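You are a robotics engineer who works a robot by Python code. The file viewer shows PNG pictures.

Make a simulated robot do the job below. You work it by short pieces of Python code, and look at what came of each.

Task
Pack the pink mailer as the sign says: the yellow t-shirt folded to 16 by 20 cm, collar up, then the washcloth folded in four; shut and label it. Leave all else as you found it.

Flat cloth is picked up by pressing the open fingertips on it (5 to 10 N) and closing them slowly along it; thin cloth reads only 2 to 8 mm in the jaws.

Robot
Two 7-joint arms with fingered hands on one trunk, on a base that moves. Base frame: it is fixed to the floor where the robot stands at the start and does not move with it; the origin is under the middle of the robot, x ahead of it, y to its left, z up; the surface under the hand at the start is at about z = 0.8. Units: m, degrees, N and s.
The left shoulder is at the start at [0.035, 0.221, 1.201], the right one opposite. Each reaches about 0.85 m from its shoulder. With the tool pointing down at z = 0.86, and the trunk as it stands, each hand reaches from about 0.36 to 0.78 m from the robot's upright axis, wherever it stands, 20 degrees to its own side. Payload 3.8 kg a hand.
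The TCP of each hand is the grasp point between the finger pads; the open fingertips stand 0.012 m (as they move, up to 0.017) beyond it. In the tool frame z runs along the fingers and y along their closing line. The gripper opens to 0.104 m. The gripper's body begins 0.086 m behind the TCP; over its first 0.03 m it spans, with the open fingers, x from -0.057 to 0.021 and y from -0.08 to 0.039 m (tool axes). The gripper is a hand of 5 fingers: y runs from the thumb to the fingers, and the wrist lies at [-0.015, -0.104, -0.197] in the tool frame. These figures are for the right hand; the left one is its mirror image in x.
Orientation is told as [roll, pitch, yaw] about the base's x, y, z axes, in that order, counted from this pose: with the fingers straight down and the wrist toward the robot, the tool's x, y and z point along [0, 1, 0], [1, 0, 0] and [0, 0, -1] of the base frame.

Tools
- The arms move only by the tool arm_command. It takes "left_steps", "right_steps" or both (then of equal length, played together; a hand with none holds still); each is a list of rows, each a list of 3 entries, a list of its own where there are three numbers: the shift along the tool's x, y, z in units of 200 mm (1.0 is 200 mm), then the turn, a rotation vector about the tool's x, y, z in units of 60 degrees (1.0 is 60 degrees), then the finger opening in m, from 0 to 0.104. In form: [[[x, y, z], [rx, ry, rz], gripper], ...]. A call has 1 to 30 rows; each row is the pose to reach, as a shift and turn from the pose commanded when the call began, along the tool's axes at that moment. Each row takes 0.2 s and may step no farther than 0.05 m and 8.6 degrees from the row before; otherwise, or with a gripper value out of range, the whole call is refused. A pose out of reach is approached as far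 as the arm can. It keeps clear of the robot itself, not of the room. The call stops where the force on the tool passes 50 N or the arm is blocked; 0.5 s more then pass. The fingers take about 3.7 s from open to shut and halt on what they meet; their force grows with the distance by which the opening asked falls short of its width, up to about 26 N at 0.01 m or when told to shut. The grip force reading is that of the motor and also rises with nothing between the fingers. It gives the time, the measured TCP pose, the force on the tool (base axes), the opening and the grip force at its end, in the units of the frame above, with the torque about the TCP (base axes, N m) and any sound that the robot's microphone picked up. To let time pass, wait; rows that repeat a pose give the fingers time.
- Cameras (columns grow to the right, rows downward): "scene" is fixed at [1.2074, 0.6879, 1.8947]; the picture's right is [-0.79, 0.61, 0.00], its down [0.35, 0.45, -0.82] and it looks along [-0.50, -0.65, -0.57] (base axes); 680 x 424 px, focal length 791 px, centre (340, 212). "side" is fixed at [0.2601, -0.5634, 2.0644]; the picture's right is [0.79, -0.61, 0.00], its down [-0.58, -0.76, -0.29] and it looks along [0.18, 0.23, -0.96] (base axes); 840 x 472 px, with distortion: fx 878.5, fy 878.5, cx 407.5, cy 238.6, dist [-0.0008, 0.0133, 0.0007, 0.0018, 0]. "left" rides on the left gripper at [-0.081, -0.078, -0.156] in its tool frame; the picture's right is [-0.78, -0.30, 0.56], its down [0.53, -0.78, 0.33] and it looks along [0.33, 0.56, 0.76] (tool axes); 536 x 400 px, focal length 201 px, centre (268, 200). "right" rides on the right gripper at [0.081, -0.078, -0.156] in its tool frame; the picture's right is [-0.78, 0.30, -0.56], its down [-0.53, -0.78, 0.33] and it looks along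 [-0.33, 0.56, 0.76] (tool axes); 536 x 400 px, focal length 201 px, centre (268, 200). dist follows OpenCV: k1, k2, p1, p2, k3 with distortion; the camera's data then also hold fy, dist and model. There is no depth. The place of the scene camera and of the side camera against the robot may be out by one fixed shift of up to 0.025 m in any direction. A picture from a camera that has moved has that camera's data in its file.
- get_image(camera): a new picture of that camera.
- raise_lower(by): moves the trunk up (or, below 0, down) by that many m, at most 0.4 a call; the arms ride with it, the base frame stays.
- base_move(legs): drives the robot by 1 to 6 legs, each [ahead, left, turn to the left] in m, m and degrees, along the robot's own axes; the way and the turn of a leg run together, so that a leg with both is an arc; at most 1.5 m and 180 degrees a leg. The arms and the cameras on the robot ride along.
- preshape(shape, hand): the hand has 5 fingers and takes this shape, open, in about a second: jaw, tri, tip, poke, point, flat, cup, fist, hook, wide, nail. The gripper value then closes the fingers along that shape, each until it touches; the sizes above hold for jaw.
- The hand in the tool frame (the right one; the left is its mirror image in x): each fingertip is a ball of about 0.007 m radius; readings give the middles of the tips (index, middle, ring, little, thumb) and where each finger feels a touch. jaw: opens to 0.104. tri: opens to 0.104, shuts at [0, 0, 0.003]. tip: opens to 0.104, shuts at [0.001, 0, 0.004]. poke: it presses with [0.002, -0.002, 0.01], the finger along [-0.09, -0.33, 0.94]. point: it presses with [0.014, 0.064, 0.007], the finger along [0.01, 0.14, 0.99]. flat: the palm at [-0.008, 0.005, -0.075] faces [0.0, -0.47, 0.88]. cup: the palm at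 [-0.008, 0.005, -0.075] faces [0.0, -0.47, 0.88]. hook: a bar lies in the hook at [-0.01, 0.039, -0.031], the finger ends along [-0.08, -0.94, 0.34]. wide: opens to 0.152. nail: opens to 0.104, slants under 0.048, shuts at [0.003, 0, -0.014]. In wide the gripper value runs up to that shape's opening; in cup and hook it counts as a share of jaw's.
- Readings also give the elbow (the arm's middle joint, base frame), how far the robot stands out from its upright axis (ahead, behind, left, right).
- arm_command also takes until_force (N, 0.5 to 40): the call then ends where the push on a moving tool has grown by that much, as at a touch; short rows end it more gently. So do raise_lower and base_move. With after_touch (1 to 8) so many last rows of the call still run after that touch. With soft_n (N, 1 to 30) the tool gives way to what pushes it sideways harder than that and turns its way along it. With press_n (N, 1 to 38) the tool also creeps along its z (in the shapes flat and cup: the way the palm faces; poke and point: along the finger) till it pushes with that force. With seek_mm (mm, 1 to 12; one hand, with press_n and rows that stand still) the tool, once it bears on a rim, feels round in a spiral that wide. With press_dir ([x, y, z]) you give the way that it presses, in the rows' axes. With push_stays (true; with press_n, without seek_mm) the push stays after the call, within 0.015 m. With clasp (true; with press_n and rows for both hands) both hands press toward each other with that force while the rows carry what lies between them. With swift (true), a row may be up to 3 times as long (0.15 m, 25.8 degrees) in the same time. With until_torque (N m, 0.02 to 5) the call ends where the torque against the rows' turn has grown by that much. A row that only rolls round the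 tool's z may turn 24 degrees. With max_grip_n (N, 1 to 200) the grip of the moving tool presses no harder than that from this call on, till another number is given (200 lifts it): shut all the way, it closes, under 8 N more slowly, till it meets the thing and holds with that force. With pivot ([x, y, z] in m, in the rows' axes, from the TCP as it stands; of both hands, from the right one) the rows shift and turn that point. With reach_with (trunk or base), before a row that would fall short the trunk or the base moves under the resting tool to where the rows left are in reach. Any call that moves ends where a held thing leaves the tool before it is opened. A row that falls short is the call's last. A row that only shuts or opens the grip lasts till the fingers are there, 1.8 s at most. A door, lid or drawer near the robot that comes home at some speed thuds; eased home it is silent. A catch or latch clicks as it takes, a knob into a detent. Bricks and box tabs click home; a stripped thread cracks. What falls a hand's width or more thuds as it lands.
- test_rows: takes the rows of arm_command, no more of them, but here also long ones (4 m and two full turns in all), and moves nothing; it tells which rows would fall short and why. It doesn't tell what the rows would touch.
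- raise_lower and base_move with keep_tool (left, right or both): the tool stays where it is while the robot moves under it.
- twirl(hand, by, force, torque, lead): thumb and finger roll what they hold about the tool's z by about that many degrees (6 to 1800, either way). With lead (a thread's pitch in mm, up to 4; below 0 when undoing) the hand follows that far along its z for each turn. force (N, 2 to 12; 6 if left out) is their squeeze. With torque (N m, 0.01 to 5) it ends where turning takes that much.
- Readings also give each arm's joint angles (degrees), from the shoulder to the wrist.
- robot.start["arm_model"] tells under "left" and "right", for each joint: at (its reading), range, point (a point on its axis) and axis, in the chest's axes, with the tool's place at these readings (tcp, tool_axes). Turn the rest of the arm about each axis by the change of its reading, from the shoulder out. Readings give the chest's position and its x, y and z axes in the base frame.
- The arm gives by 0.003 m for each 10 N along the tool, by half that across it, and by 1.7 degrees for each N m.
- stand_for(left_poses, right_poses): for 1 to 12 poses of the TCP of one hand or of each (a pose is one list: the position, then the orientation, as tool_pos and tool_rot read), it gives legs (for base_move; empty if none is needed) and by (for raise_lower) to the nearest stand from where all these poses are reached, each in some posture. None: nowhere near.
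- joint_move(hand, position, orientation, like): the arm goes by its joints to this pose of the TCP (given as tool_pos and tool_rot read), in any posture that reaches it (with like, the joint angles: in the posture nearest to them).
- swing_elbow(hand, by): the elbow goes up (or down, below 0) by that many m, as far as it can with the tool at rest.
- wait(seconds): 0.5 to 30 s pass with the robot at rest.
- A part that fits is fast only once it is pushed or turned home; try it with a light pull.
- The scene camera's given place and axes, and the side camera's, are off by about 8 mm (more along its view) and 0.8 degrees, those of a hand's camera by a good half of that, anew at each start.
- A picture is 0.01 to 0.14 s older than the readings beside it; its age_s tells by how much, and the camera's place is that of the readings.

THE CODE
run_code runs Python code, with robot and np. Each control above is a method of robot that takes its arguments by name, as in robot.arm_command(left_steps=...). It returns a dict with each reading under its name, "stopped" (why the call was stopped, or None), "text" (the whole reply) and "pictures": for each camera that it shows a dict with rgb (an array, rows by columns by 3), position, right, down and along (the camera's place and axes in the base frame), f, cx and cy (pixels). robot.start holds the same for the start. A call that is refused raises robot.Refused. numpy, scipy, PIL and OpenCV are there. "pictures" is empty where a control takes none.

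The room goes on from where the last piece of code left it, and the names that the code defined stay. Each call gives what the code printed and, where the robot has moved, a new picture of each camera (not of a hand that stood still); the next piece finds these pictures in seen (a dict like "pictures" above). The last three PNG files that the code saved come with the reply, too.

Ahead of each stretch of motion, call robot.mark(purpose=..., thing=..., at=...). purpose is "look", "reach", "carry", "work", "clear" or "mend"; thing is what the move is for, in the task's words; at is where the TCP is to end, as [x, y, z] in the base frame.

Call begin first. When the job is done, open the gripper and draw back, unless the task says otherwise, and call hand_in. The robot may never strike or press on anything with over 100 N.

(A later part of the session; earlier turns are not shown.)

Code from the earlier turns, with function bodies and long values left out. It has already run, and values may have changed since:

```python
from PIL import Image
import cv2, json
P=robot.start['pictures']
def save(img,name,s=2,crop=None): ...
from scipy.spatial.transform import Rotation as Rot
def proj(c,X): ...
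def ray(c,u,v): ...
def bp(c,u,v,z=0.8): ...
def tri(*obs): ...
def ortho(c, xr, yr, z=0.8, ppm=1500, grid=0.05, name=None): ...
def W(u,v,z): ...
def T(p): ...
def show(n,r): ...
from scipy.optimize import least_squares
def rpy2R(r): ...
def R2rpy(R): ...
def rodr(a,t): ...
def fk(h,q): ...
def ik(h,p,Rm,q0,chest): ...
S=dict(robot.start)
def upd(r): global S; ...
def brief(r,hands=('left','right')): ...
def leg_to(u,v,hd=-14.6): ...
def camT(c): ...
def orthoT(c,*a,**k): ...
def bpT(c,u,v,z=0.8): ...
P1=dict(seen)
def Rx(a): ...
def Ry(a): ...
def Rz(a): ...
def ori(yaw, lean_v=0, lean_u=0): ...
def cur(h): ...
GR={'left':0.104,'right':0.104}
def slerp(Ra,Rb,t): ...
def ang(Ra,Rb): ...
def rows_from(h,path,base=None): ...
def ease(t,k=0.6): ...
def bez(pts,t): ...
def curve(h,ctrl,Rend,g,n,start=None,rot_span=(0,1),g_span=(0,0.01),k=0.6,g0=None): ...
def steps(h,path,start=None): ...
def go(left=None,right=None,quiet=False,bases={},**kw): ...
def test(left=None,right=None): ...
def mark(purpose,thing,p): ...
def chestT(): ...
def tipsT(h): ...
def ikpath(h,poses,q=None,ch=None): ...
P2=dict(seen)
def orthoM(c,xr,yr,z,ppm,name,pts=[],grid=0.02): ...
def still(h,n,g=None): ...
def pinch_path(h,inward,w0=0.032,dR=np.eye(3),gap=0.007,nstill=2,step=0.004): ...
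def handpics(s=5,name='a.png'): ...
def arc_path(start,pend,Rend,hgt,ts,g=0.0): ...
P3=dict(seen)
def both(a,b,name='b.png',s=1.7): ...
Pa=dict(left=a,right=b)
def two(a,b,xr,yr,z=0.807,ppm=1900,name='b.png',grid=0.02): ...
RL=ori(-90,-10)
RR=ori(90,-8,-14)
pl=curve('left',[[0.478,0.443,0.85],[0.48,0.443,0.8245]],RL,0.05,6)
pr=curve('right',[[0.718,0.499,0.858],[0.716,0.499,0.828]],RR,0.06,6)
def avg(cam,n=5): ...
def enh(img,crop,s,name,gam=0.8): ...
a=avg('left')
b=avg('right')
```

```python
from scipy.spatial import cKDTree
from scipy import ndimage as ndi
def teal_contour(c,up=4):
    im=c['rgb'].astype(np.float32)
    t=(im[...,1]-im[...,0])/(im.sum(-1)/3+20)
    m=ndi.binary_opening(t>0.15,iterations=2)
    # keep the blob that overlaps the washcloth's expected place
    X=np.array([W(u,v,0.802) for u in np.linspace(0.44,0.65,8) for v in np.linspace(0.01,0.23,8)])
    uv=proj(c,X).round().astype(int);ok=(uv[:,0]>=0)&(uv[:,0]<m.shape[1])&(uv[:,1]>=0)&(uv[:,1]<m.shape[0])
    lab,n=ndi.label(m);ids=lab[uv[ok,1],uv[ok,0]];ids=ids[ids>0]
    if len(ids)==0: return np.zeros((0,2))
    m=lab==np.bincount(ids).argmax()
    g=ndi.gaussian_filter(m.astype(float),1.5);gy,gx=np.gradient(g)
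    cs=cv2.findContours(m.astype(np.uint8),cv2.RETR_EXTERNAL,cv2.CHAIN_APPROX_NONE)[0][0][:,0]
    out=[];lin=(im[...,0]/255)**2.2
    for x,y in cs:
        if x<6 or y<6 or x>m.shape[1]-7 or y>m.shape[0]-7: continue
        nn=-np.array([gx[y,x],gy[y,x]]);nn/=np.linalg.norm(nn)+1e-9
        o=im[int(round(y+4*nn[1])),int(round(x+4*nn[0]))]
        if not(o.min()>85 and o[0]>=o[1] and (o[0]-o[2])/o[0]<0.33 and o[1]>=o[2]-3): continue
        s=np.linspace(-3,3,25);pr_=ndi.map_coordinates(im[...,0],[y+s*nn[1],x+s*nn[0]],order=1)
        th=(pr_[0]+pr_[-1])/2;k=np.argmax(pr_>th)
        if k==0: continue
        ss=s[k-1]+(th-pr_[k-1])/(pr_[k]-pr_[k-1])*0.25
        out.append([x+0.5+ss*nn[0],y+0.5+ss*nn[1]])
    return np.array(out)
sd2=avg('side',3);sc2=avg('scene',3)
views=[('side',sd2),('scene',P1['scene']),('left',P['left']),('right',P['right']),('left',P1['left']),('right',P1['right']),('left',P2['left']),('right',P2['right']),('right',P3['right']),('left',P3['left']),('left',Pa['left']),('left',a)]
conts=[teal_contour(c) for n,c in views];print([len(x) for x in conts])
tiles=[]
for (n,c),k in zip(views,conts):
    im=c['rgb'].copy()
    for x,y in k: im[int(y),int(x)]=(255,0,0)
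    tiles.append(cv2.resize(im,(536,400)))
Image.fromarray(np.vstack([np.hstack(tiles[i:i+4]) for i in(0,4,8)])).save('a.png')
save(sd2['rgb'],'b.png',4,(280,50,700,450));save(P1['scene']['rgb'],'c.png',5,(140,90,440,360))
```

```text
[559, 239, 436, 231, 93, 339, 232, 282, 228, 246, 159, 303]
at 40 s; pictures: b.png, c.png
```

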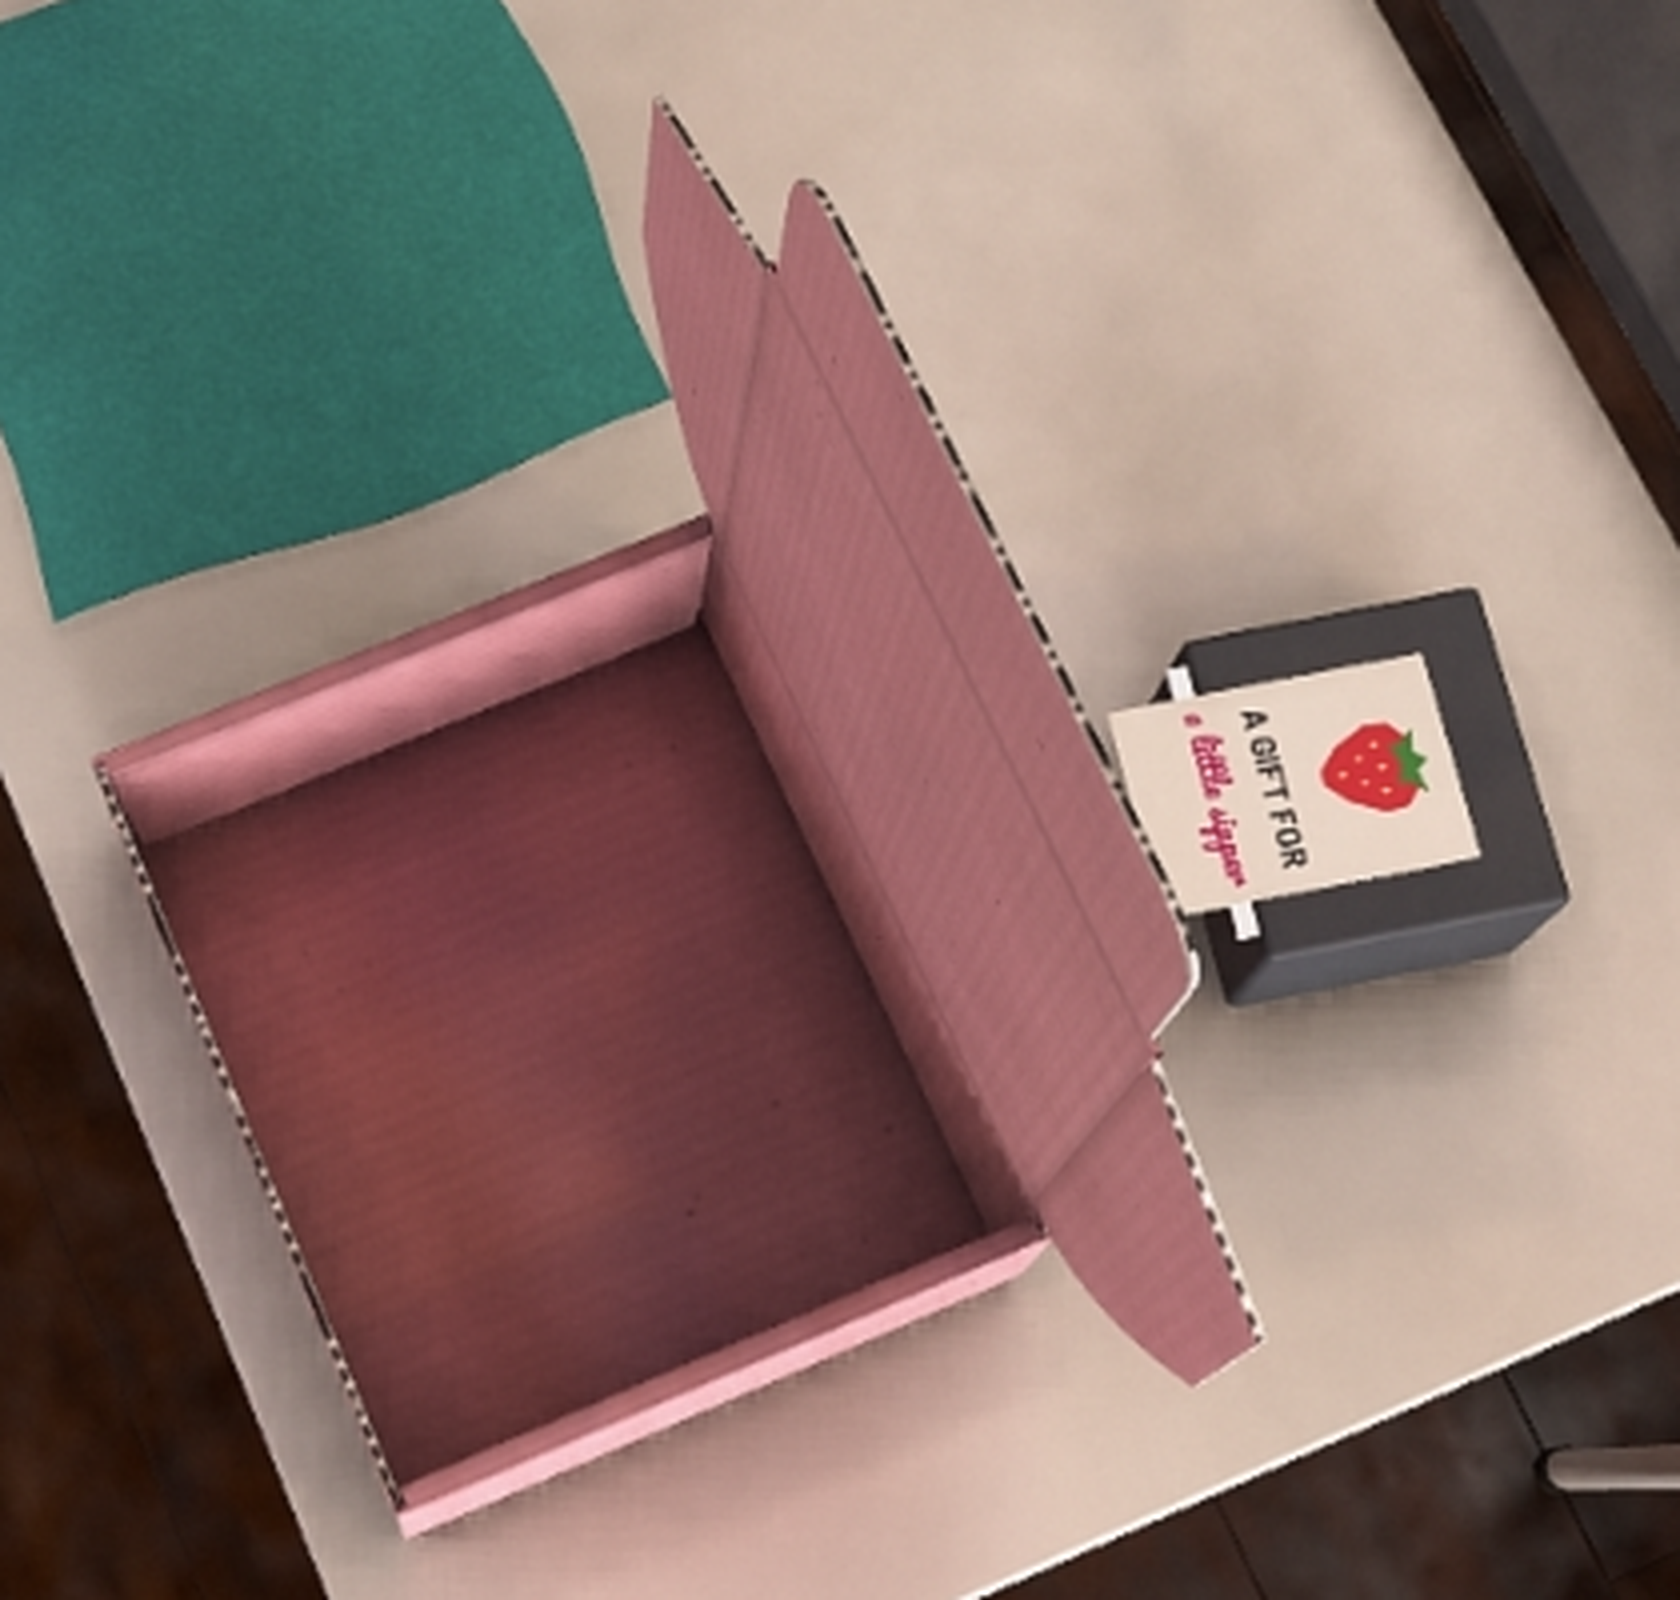

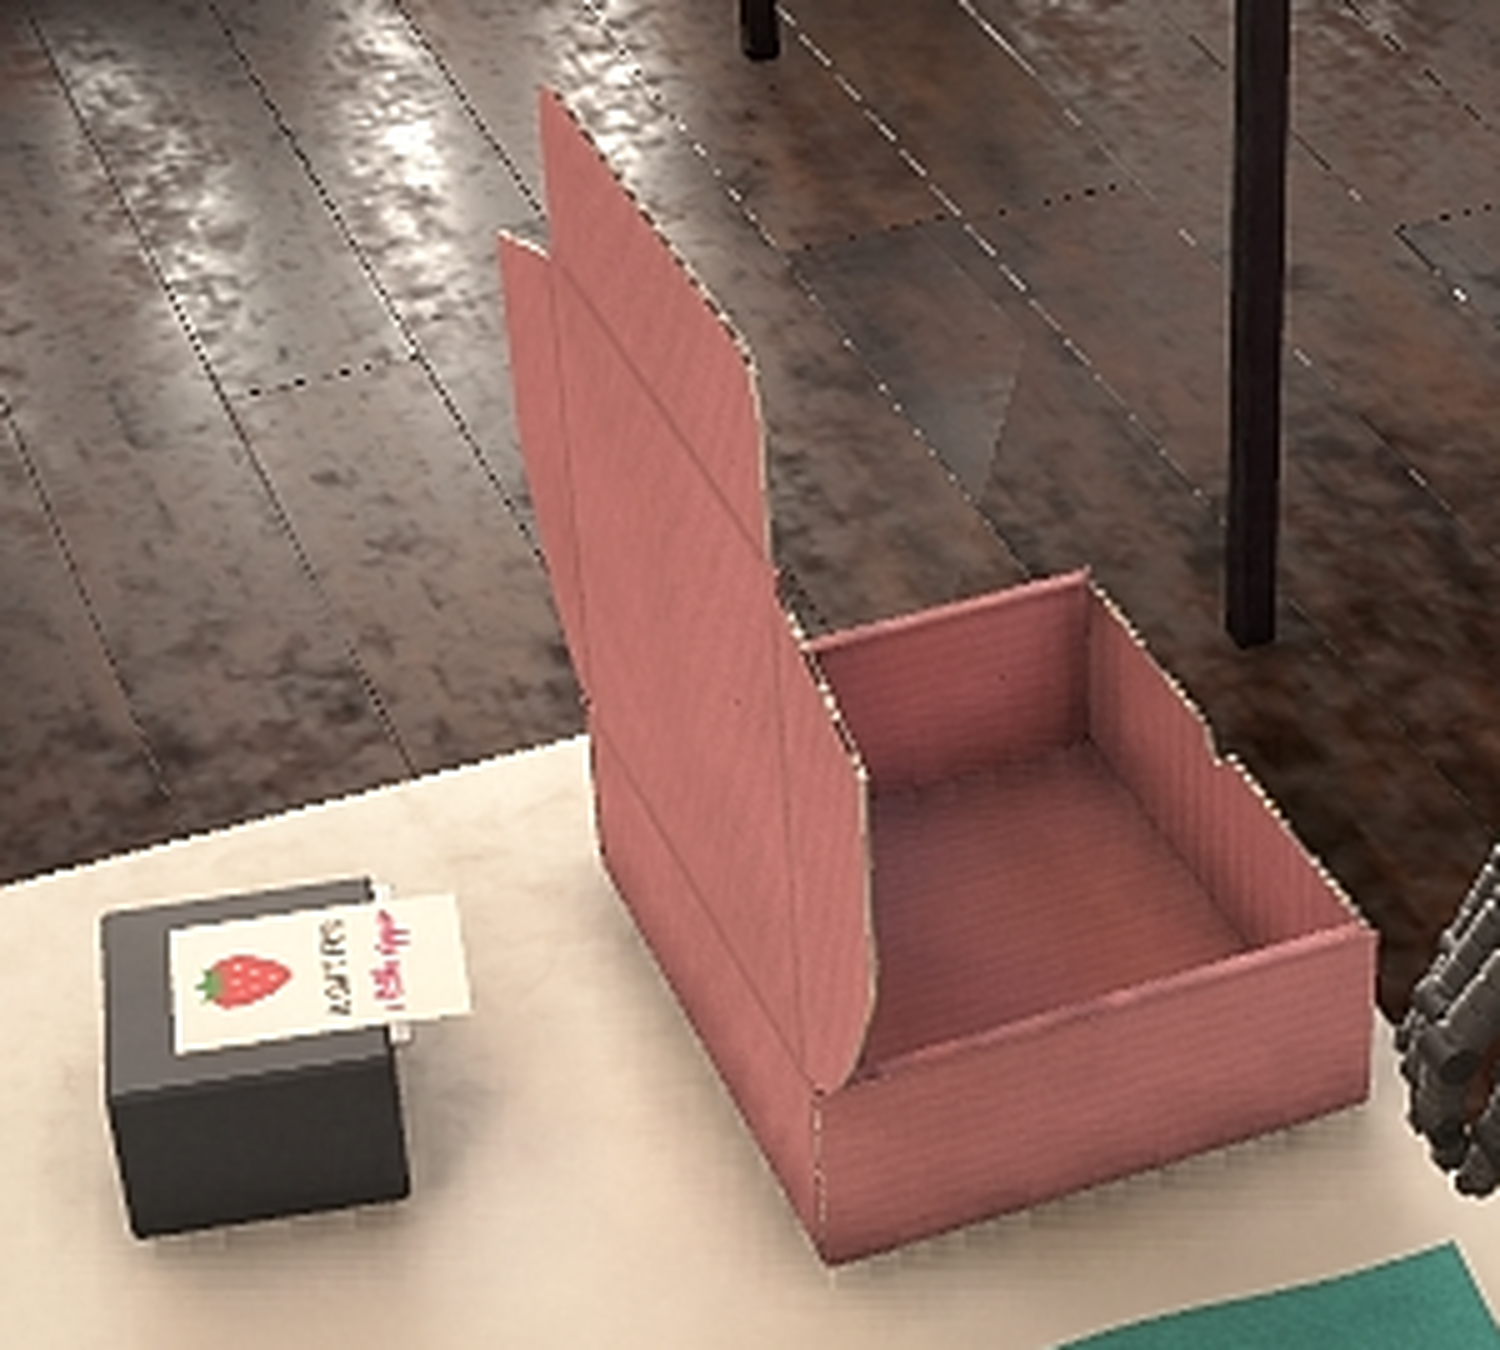

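```python
def adj(c,p):
    A=np.stack([c['right'],c['down'],c['along']],1);A=Rot.from_matrix(A).as_matrix()
    d=dict(c);d['position']=np.asarray(c['position'])+A@p[:3];B=A@Rot.from_rotvec(p[3:]).as_matrix()
    d['right'],d['down'],d['along']=B.T;return d
def nrm(c,uv):
    uv=np.asarray(uv,float)
    if 'dist' in c:
        K=np.array([[c['f'],0,c['cx']],[0,c['fy'],c['cy']],[0,0,1.]]);return cv2.undistortPoints(uv[:,None],K,np.asarray(c['dist'],float))[:,0]
    return (uv-[c['cx'],c['cy']])/c['f']
def bpn(c,n,z):
    d=c['along']+n[:,:1]*c['right']+n[:,1:]*c['down'];return c['position']+d*((z-c['position'][2])/d[:,2:])
s4=lambda x,y:(0,280+x/4,50+y/4); s5=lambda x,y:(1,140+x/5,90+y/5); r3=lambda x,y:(3,x/3,y/3); l3=lambda x,y:(2,x/3,y/3)
PT={'FRt':[s4(400,1508),s5(1087,569),r3(815,753)],'FLt':[s4(96,757),s5(1377,930),r3(303,240)],
 'BLt':[s4(706,517),s5(818,1093),r3(697,147),l3(1275,222)],'BLb':[s5(830,1266),l3(1268,372)],'FLb':[s5(1368,1100),r3(318,385)],'FRb':[s4(405,1538),r3(727,773)],
 'wL':[s4(660,98),s5(862,772)],'wR':[s4(1262,1338),s5(500,233)],'lFL':[s4(1421,652),s5(178,1054)],'lFR':[s4(1481,855),s5(170,929)],'lNL':[s4(1107,714),s5(470,1014)],
 'tc':[(0,1563/2,670/2),(1,229/2.5,700/2.5)]}
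onplane=['BLb','FLb','FRb','tc']
names=list(PT);X0=np.array([tri(*[(views[i][1],u,v) for i,u,v in PT[k]])[0] for k in names])
cams=['side','scene','left','right'];NV=len(views)
NS=[nrm(c,k) for (n,c),k in zip(views,conts)]
def getc(x,i):
    n,c=views[i];c=adj(c,x[6*cams.index(n):6*cams.index(n)+6])
    if i>=2: c=adj(c,x[25+6*(i-2):31+6*(i-2)])
    return c
def res(x):
    zt=x[24];C=[getc(x,i) for i in range(NV)];out=[]
    ref=bpn(C[0],NS[0],zt+0.0015)[:,:2];tr=cKDTree(ref)
    _,nb=tr.query(ref,7);nv=np.array([np.linalg.eigh(np.cov(ref[j].T))[1][:,0] for j in nb[::1]]) if not hasattr(res,'nv') else res.nv
    res.nv=nv;mu=ref[nb].mean(1)
    for i in range(1,NV):
        q=bpn(C[i],NS[i][::3],zt+0.0015)[:,:2];_,j=tr.query(q)
        dist=np.linalg.norm(np.c_[q,np.full(len(q),zt)]-C[i]['position'],axis=1)
        out.append(((q-mu[j])*nv[j]).sum(1)/(dist/C[i]['f']*1.5))
    X=x[25+6*(NV-2):].reshape(-1,3)
    for k,Xk in zip(names,X):
        for i,u,v in PT[k]: out.append((proj(C[i],Xk)-[u,v])/0.9)
        if k in onplane: out.append([(Xk[2]-zt)/0.001])
    sg=np.r_[[.015]*3,[.012]*3,[.015]*3,[.012]*3,[.004]*3,[.007]*3,[.004]*3,[.007]*3]
    out+= [x[:24]/sg,[(zt-0.801)/0.0015],x[25:25+6*(NV-2)]/np.tile([.0015]*3+[.003]*3,NV-2)]
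    return np.concatenate([np.ravel(o) for o in out])
x0=np.r_[np.zeros(24),0.801,np.zeros(6*(NV-2)),X0.ravel()]
sol=least_squares(res,x0,loss='soft_l1',x_scale=0.005,max_nfev=40)
xs=sol.x;print(sol.cost,len(sol.fun))
for i,n in enumerate(cams): print(n,(xs[6*i:6*i+3]*1000).round(1),np.degrees(xs[6*i+3:6*i+6]).round(2))
print('zt',xs[24]);print((xs[25:25+6*(NV-2)].reshape(-1,6)*[1000,1000,1000,57,57,57]).round(1))
for k,Xk in zip(names,xs[25+6*(NV-2):].reshape(-1,3)): print(k,T(Xk),[ (proj(getc(xs,i),Xk)-[u,v]).round(1).tolist() for i,u,v in PT[k]])
CAL={n:xs[6*i:6*i+6].copy() for i,n in enumerate(cams)}
def cal(n,c): return adj(c,CAL[n])
ims=[orthoT(cal(n,c),(0.36,0.88),(0.2,0.8),z=0.804,ppm=1600,grid=0.02) for n,c in(('left',P1['left']),('right',P2['right']))]
Image.fromarray(np.hstack(ims)).save('a.png')
ims=[orthoT(cal(n,c),(0.36,0.88),(0.2,0.8),z=0.805,ppm=1600,grid=0.02) for n,c in(('left',a),('right',b))]
Image.fromarray(np.hstack(ims)).save('b.png')
```

```text
162.85275787533647 1076
side [ 0.8 -5.7 11.8] [0.1  0.25 0.25]
scene [-8.7  1.1 11. ] [-0.21 -0.45  1.09]
left [ 1.3 -2.6  2.3] [ 0.16 -0.22 -0.52]
right [ 1.1  1.2 -2.6] [-0.22  0.43  0.09]
zt 0.8016345838452311
[[ 0.1 -0.6  1.4  0.2 -0.1  0.2]
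 [ 0.2  0.1 -0.7  0.  -0.  -0. ]
 [-0.3 -0.6  0.1  0.  -0.  -0. ]
 [ 1.4  0.9  0.5 -0.   0.1 -0.1]
 [ 0.3 -0.  -0.  -0.   0.1 -0.1]
 [-0.6 -0.5  0.1 -0.  -0.   0.1]
 [-0.6 -0.1 -0.2 -0.  -0.   0. ]
 [ 0.3 -0.1 -0.3 -0.   0.1 -0. ]
 [-0.   1.  -0.7 -0.1 -0.1  0. ]
 [-0.2  0.1  0.1 -0.   0.  -0.1]]
FRt [ 0.4077 -0.3664  0.891 ] [[-0.2, 0.1], [0.2, 0.5], [0.4, -0.1]]
FLt [ 0.409  -0.09    0.8921] [[-0.7, 0.3], [-0.2, 0.4], [0.3, -0.3]]
BLt [ 0.6422 -0.0931  0.8927] [[1.4, -0.2], [0.1, -0.0], [-0.9, -0.6], [0.6, 0.3]]
BLb [ 0.644  -0.0935  0.8022] [[-1.1, 0.5], [0.3, 0.9]]
FLb [ 0.4097 -0.0895  0.8022] [[-0.1, 0.9], [-0.0, 0.4]]
FRb [ 0.4073 -0.3682  0.8018] [[0.6, -0.5], [-0.3, 1.3]]
wL [ 0.6423 -0.0268  1.0895] [[0.0, -0.0], [0.0, 0.0]]
wR [ 0.6413 -0.4351  1.085 ] [[-0.1, 0.0], [-0.3, -0.0]]
lFL [ 0.8543 -0.2337  0.8773] [[-0.2, 0.0], [-0.3, -0.1]]
lFR [ 0.8388 -0.3082  0.8782] [[-0.0, 0.0], [-0.0, -0.0]]
lNL [ 0.7432 -0.2104  0.8757] [[0.1, -0.0], [0.2, 0.0]]
tc [ 0.9915 -0.4663  0.8014] [[0.2, -0.2], [0.2, -0.4]]
at 40 s; pictures: a.png, b.png
```

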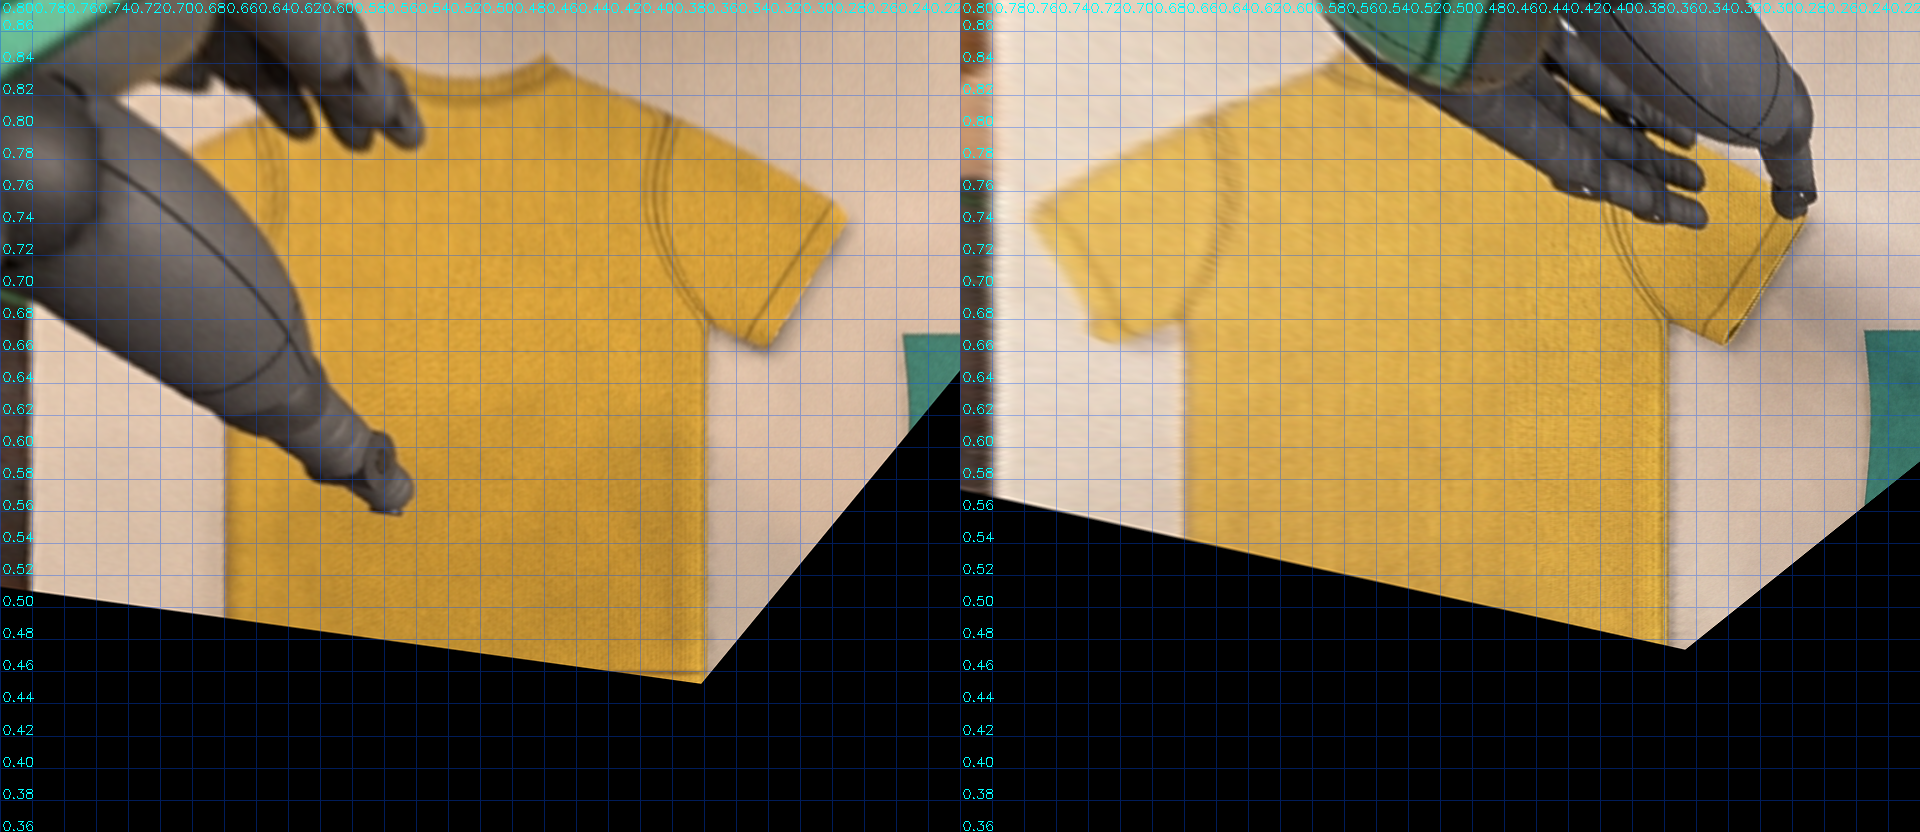

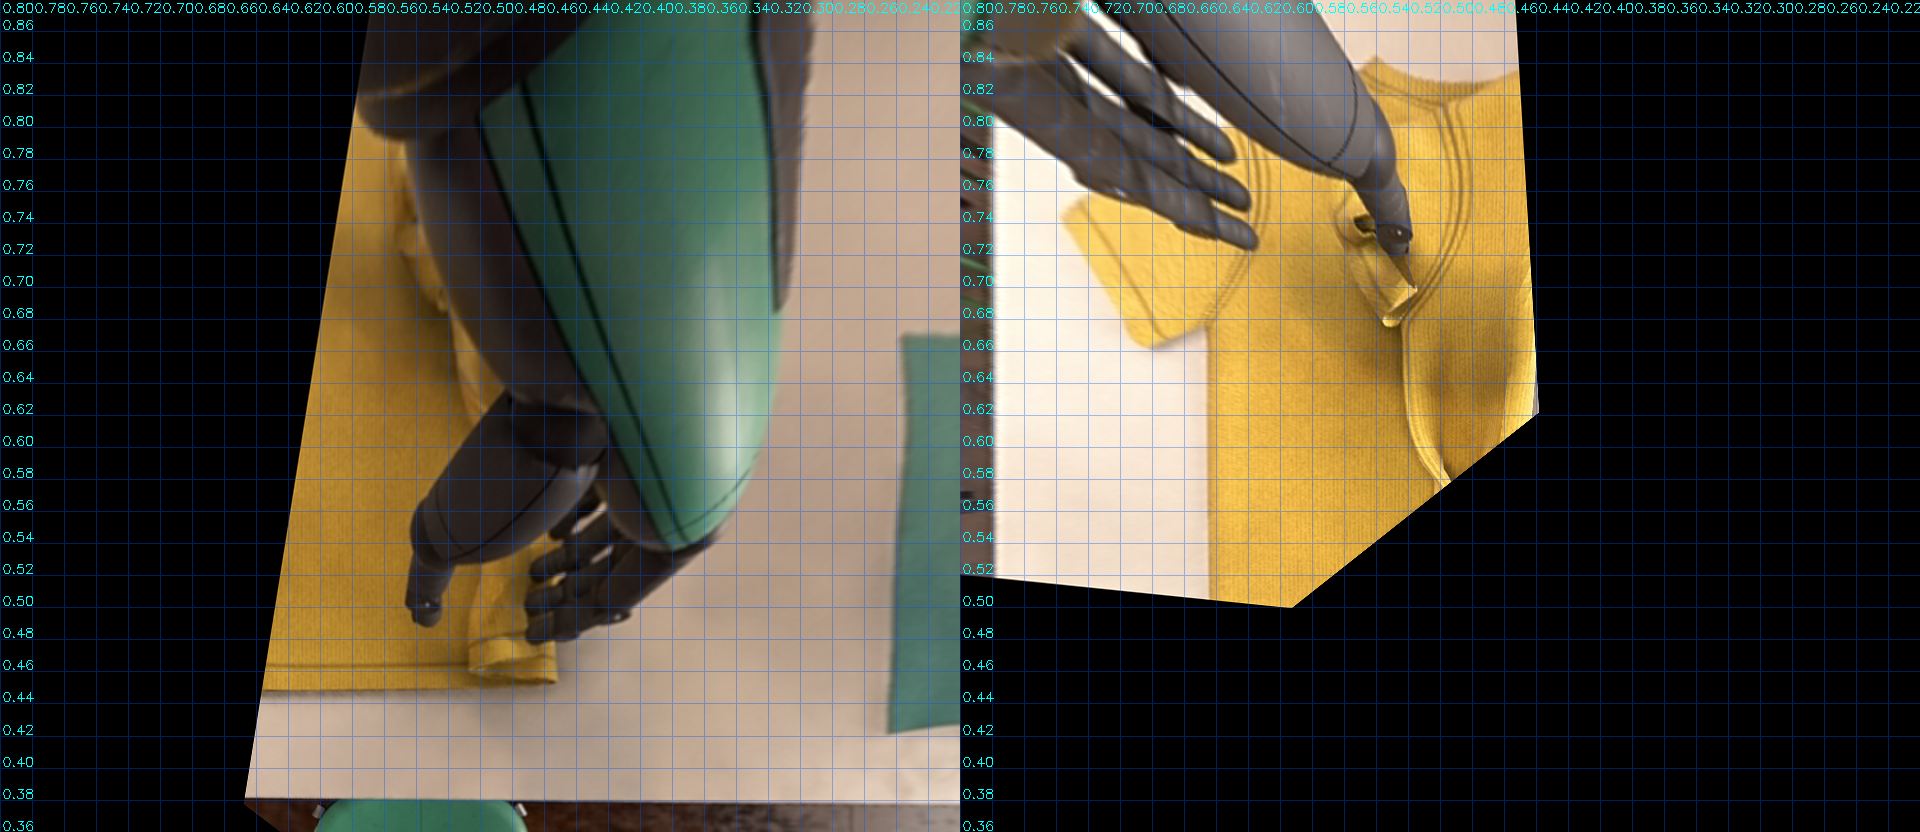

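```python
LOG=[]
def pics():
    a=cal('left',robot.get_image(camera='left')['pictures']['left']);b=cal('right',robot.get_image(camera='right')['pictures']['right'])
    LOG.append((S['time'],a,b));return a,b
def handpics(s=5,name='a.png'):
    a,b=pics()
    A=Image.fromarray(a['rgb']).crop((170,150,350,330)).resize((180*s,180*s),Image.LANCZOS)
    B=Image.fromarray(b['rgb']).crop((186,150,366,330)).resize((180*s,180*s),Image.LANCZOS)
    Image.fromarray(np.hstack([A,B])).save(name);return a,b
pl=[];pr=[]
pL,RL0=cur('left');pR,RR0=cur('right')
n=14
for i in range(1,n+1):
    t=min(1,i/2); s=max(0,(i-2)/(n-2))
    w=0.048*(1-s) if i>2 else 0.05
    pl.append((np.array([0.478,0.5005+(0.489-0.5005)*s,pL[2]+(0.8215-pL[2])*t+0.002*s]),slerp(RL0,ori(-90,-1),t),w))
    s=i/n
    pr.append((pR+(np.array([0.718,0.538,0.8245])-pR)*s,slerp(RR0,ori(90,-2,-14),s),0.06*(1-s)))
pl+=[pl[-1]];pr+=[pr[-1]]
mark('mend','yellow t-shirt',pr[-1][0])
r=go(pl,pr,max_grip_n=12)
a,b=handpics()
two(a,b,(0.4,0.88),(0.33,0.78),z=0.805)
```

```text
t 43.4 stopped: None
  left uvz [0.4775 0.4892 0.8236] rpyT [  0.2   1.2 -90. ] F [0.1 0.  0.6] w 0.0057 gf 11.8 q [44.9, 35.8, -66.8, 111.7, 66.2, -62.4, -28.2]
  right uvz [0.7176 0.5378 0.8243] rpyT [-14.2  -2.5  89.9] F [-0.2  0.4  0. ] w 0.0118 gf 12.2 q [54.2, 10.9, -49.4, 60.6, 69.3, -60.3, -67.0]
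  | left joints allow a turn about the tool's z of: [170.0, -140.0]
  | right joints allow a turn about the tool's z of: [100.0, -30.0]
at 43 s; pictures: scene, right, left, side, a.png, b.png
```

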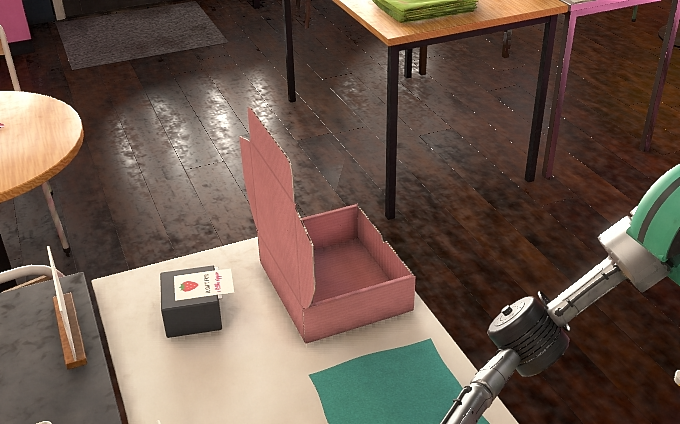

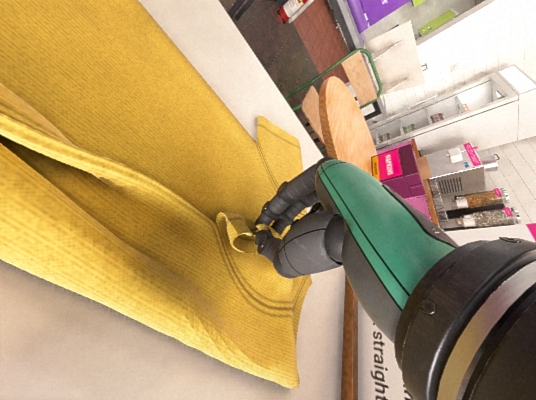

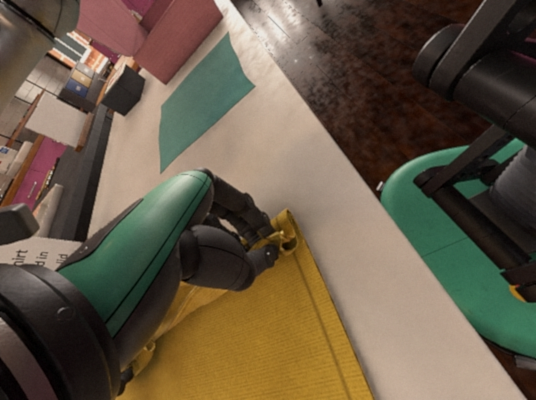

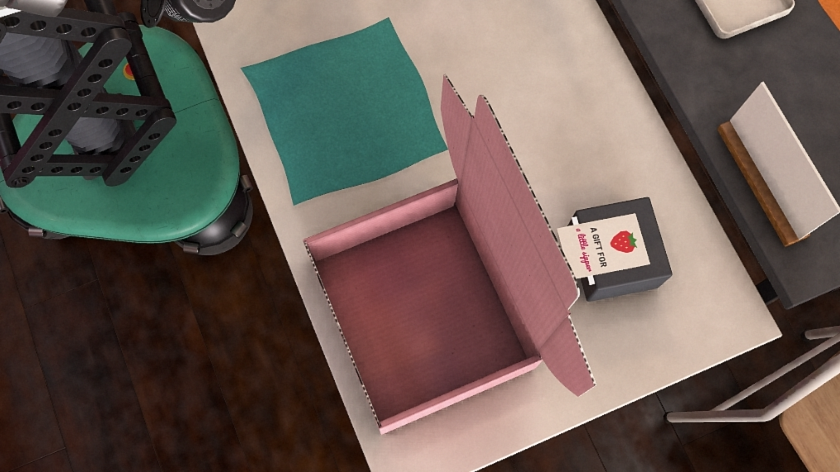

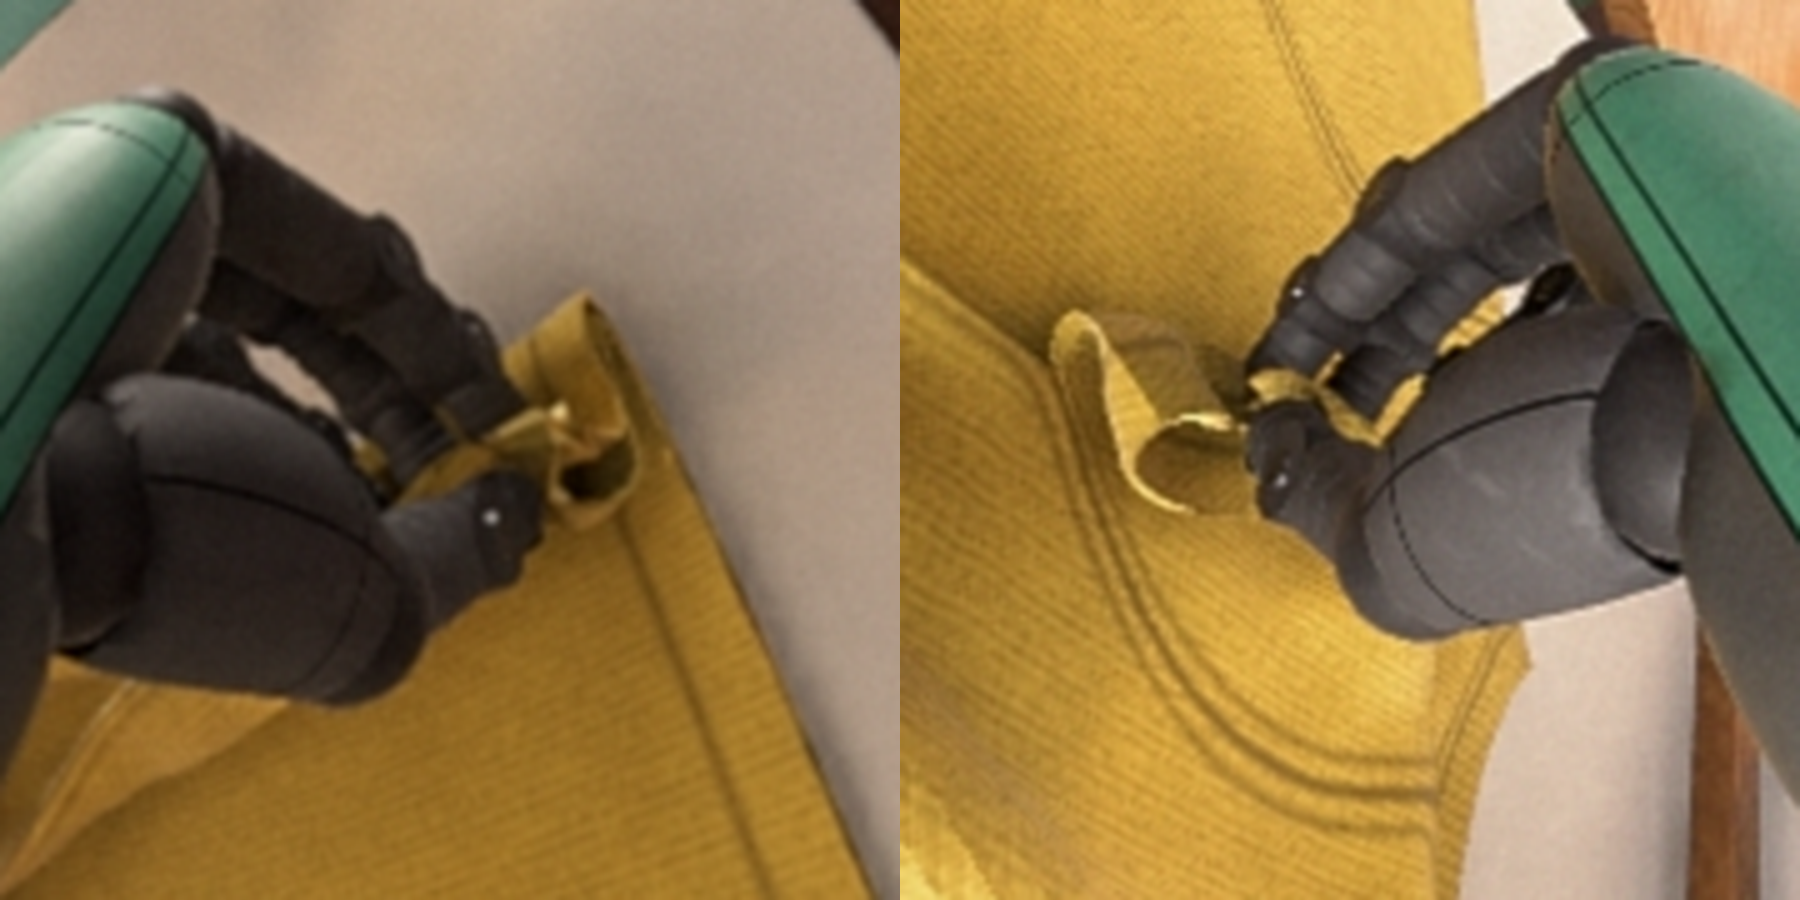

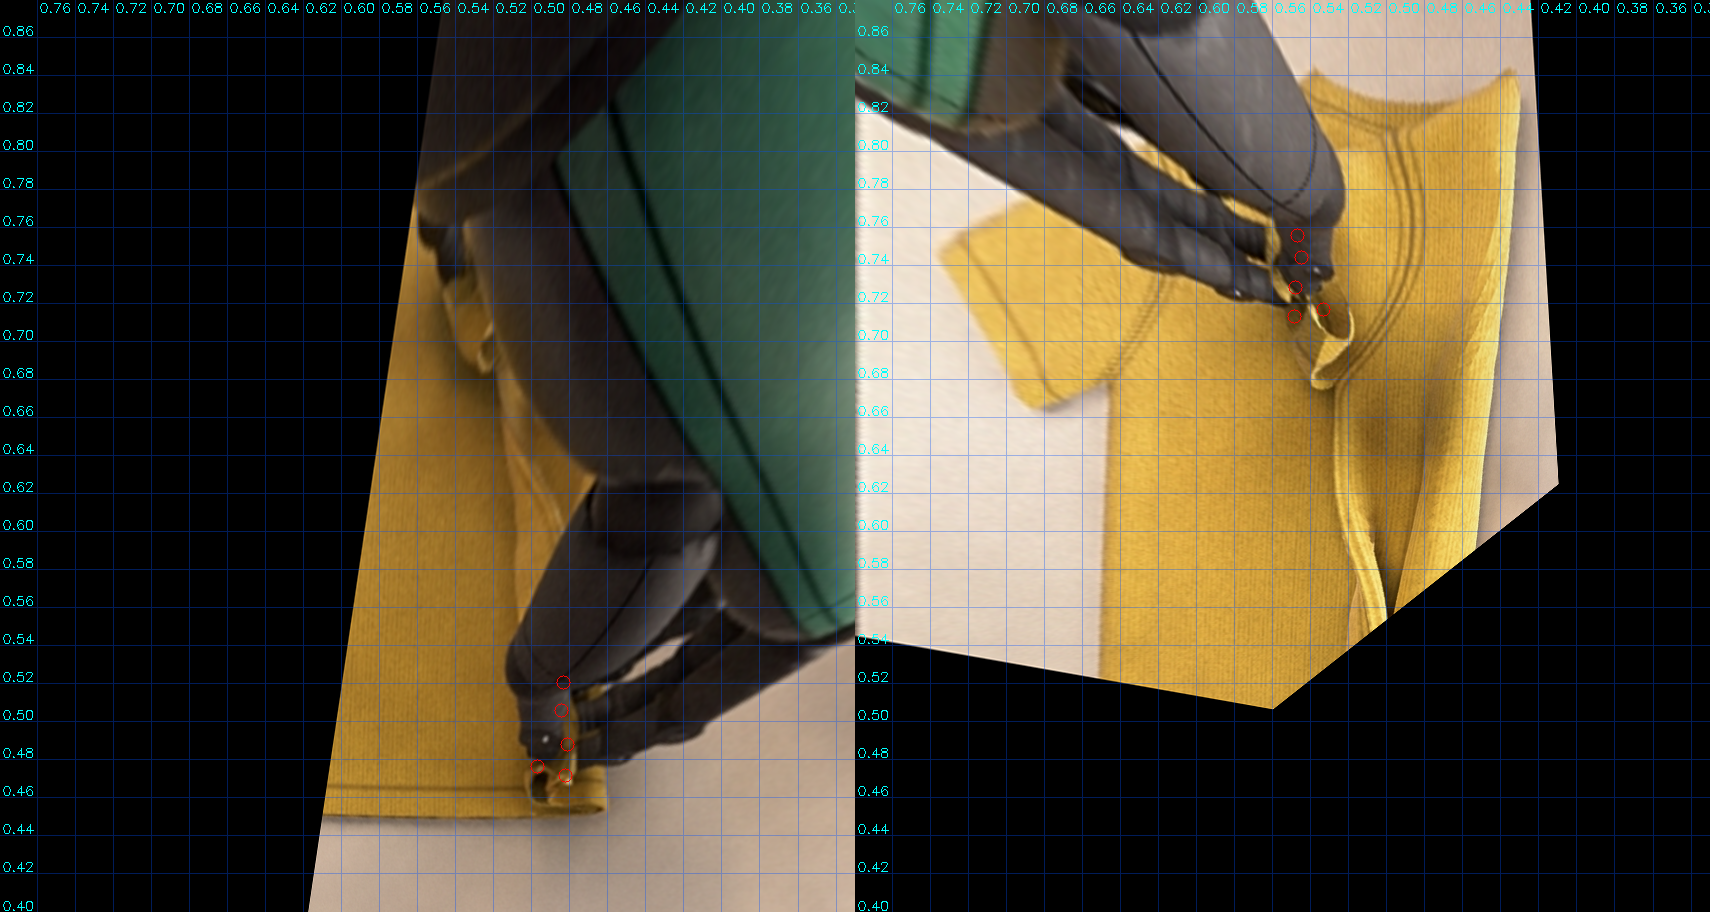

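```python
from scipy.interpolate import CubicSpline
def spline(h,pts,Rs,ns,g,start=None):
    # pts: via points; ns: rows per leg ; Rs: orientation at each via ; g: scalar or per via
    p0,Ra=start if start is not None else cur(h)
    P_=np.array([p0]+[np.asarray(p,float) for p in pts]);tt=np.r_[0,np.cumsum(ns)]
    cs=CubicSpline(tt,P_,bc_type='natural');RR_=[Ra]+list(Rs)
    gs=[GR[h]]+(list(g) if np.ndim(g) else [g]*len(pts))
    out=[]
    for i in range(1,tt[-1]+1):
        k=np.searchsorted(tt,i)-1;s=(i-tt[k])/(tt[k+1]-tt[k])
        out.append((cs(i),slerp(RR_[k],RR_[k+1],s),gs[k]+(gs[k+1]-gs[k])*s if np.ndim(g) else g))
    return out
pl=spline('left',[[0.476,0.46,0.866],[0.474,0.412,0.864]],[ori(-90,0),ori(-90,0)],[4,4],0.0)
pr=spline('right',[[0.718,0.47,0.885],[0.718,0.402,0.885]],[ori(90,0,-14),ori(90,0,-14)],[4,4],0.0)
mark('mend','yellow t-shirt',[0.718,0.484,0.826])
r=go(pl,pr)
a,b=handpics()
two(a,b,(0.4,0.88),(0.33,0.78),z=0.805)
```

```text
t 45.6 stopped: None
  left uvz [0.4745 0.4123 0.8639] rpyT [ -0.   -0.3 -89.9] F [0.1 0.  0.3] w 0.0057 gf 12.2 q [49.7, 23.1, -68.0, 108.4, 62.4, -66.7, -19.2]
  right uvz [0.7184 0.4024 0.8855] rpyT [-13.9   0.1  89.9] F [-0.3  0.4  0. ] w 0.0042 gf 12.0 q [54.4, 28.8, -43.5, 74.4, 77.1, -71.7, -68.7]
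  | left joints allow a turn about the tool's z of: [170.0, -110.0]
  | right joints allow a turn about the tool's z of: [150.0, -80.0]
at 46 s; pictures: scene, right, left, side, a.png, b.png
```

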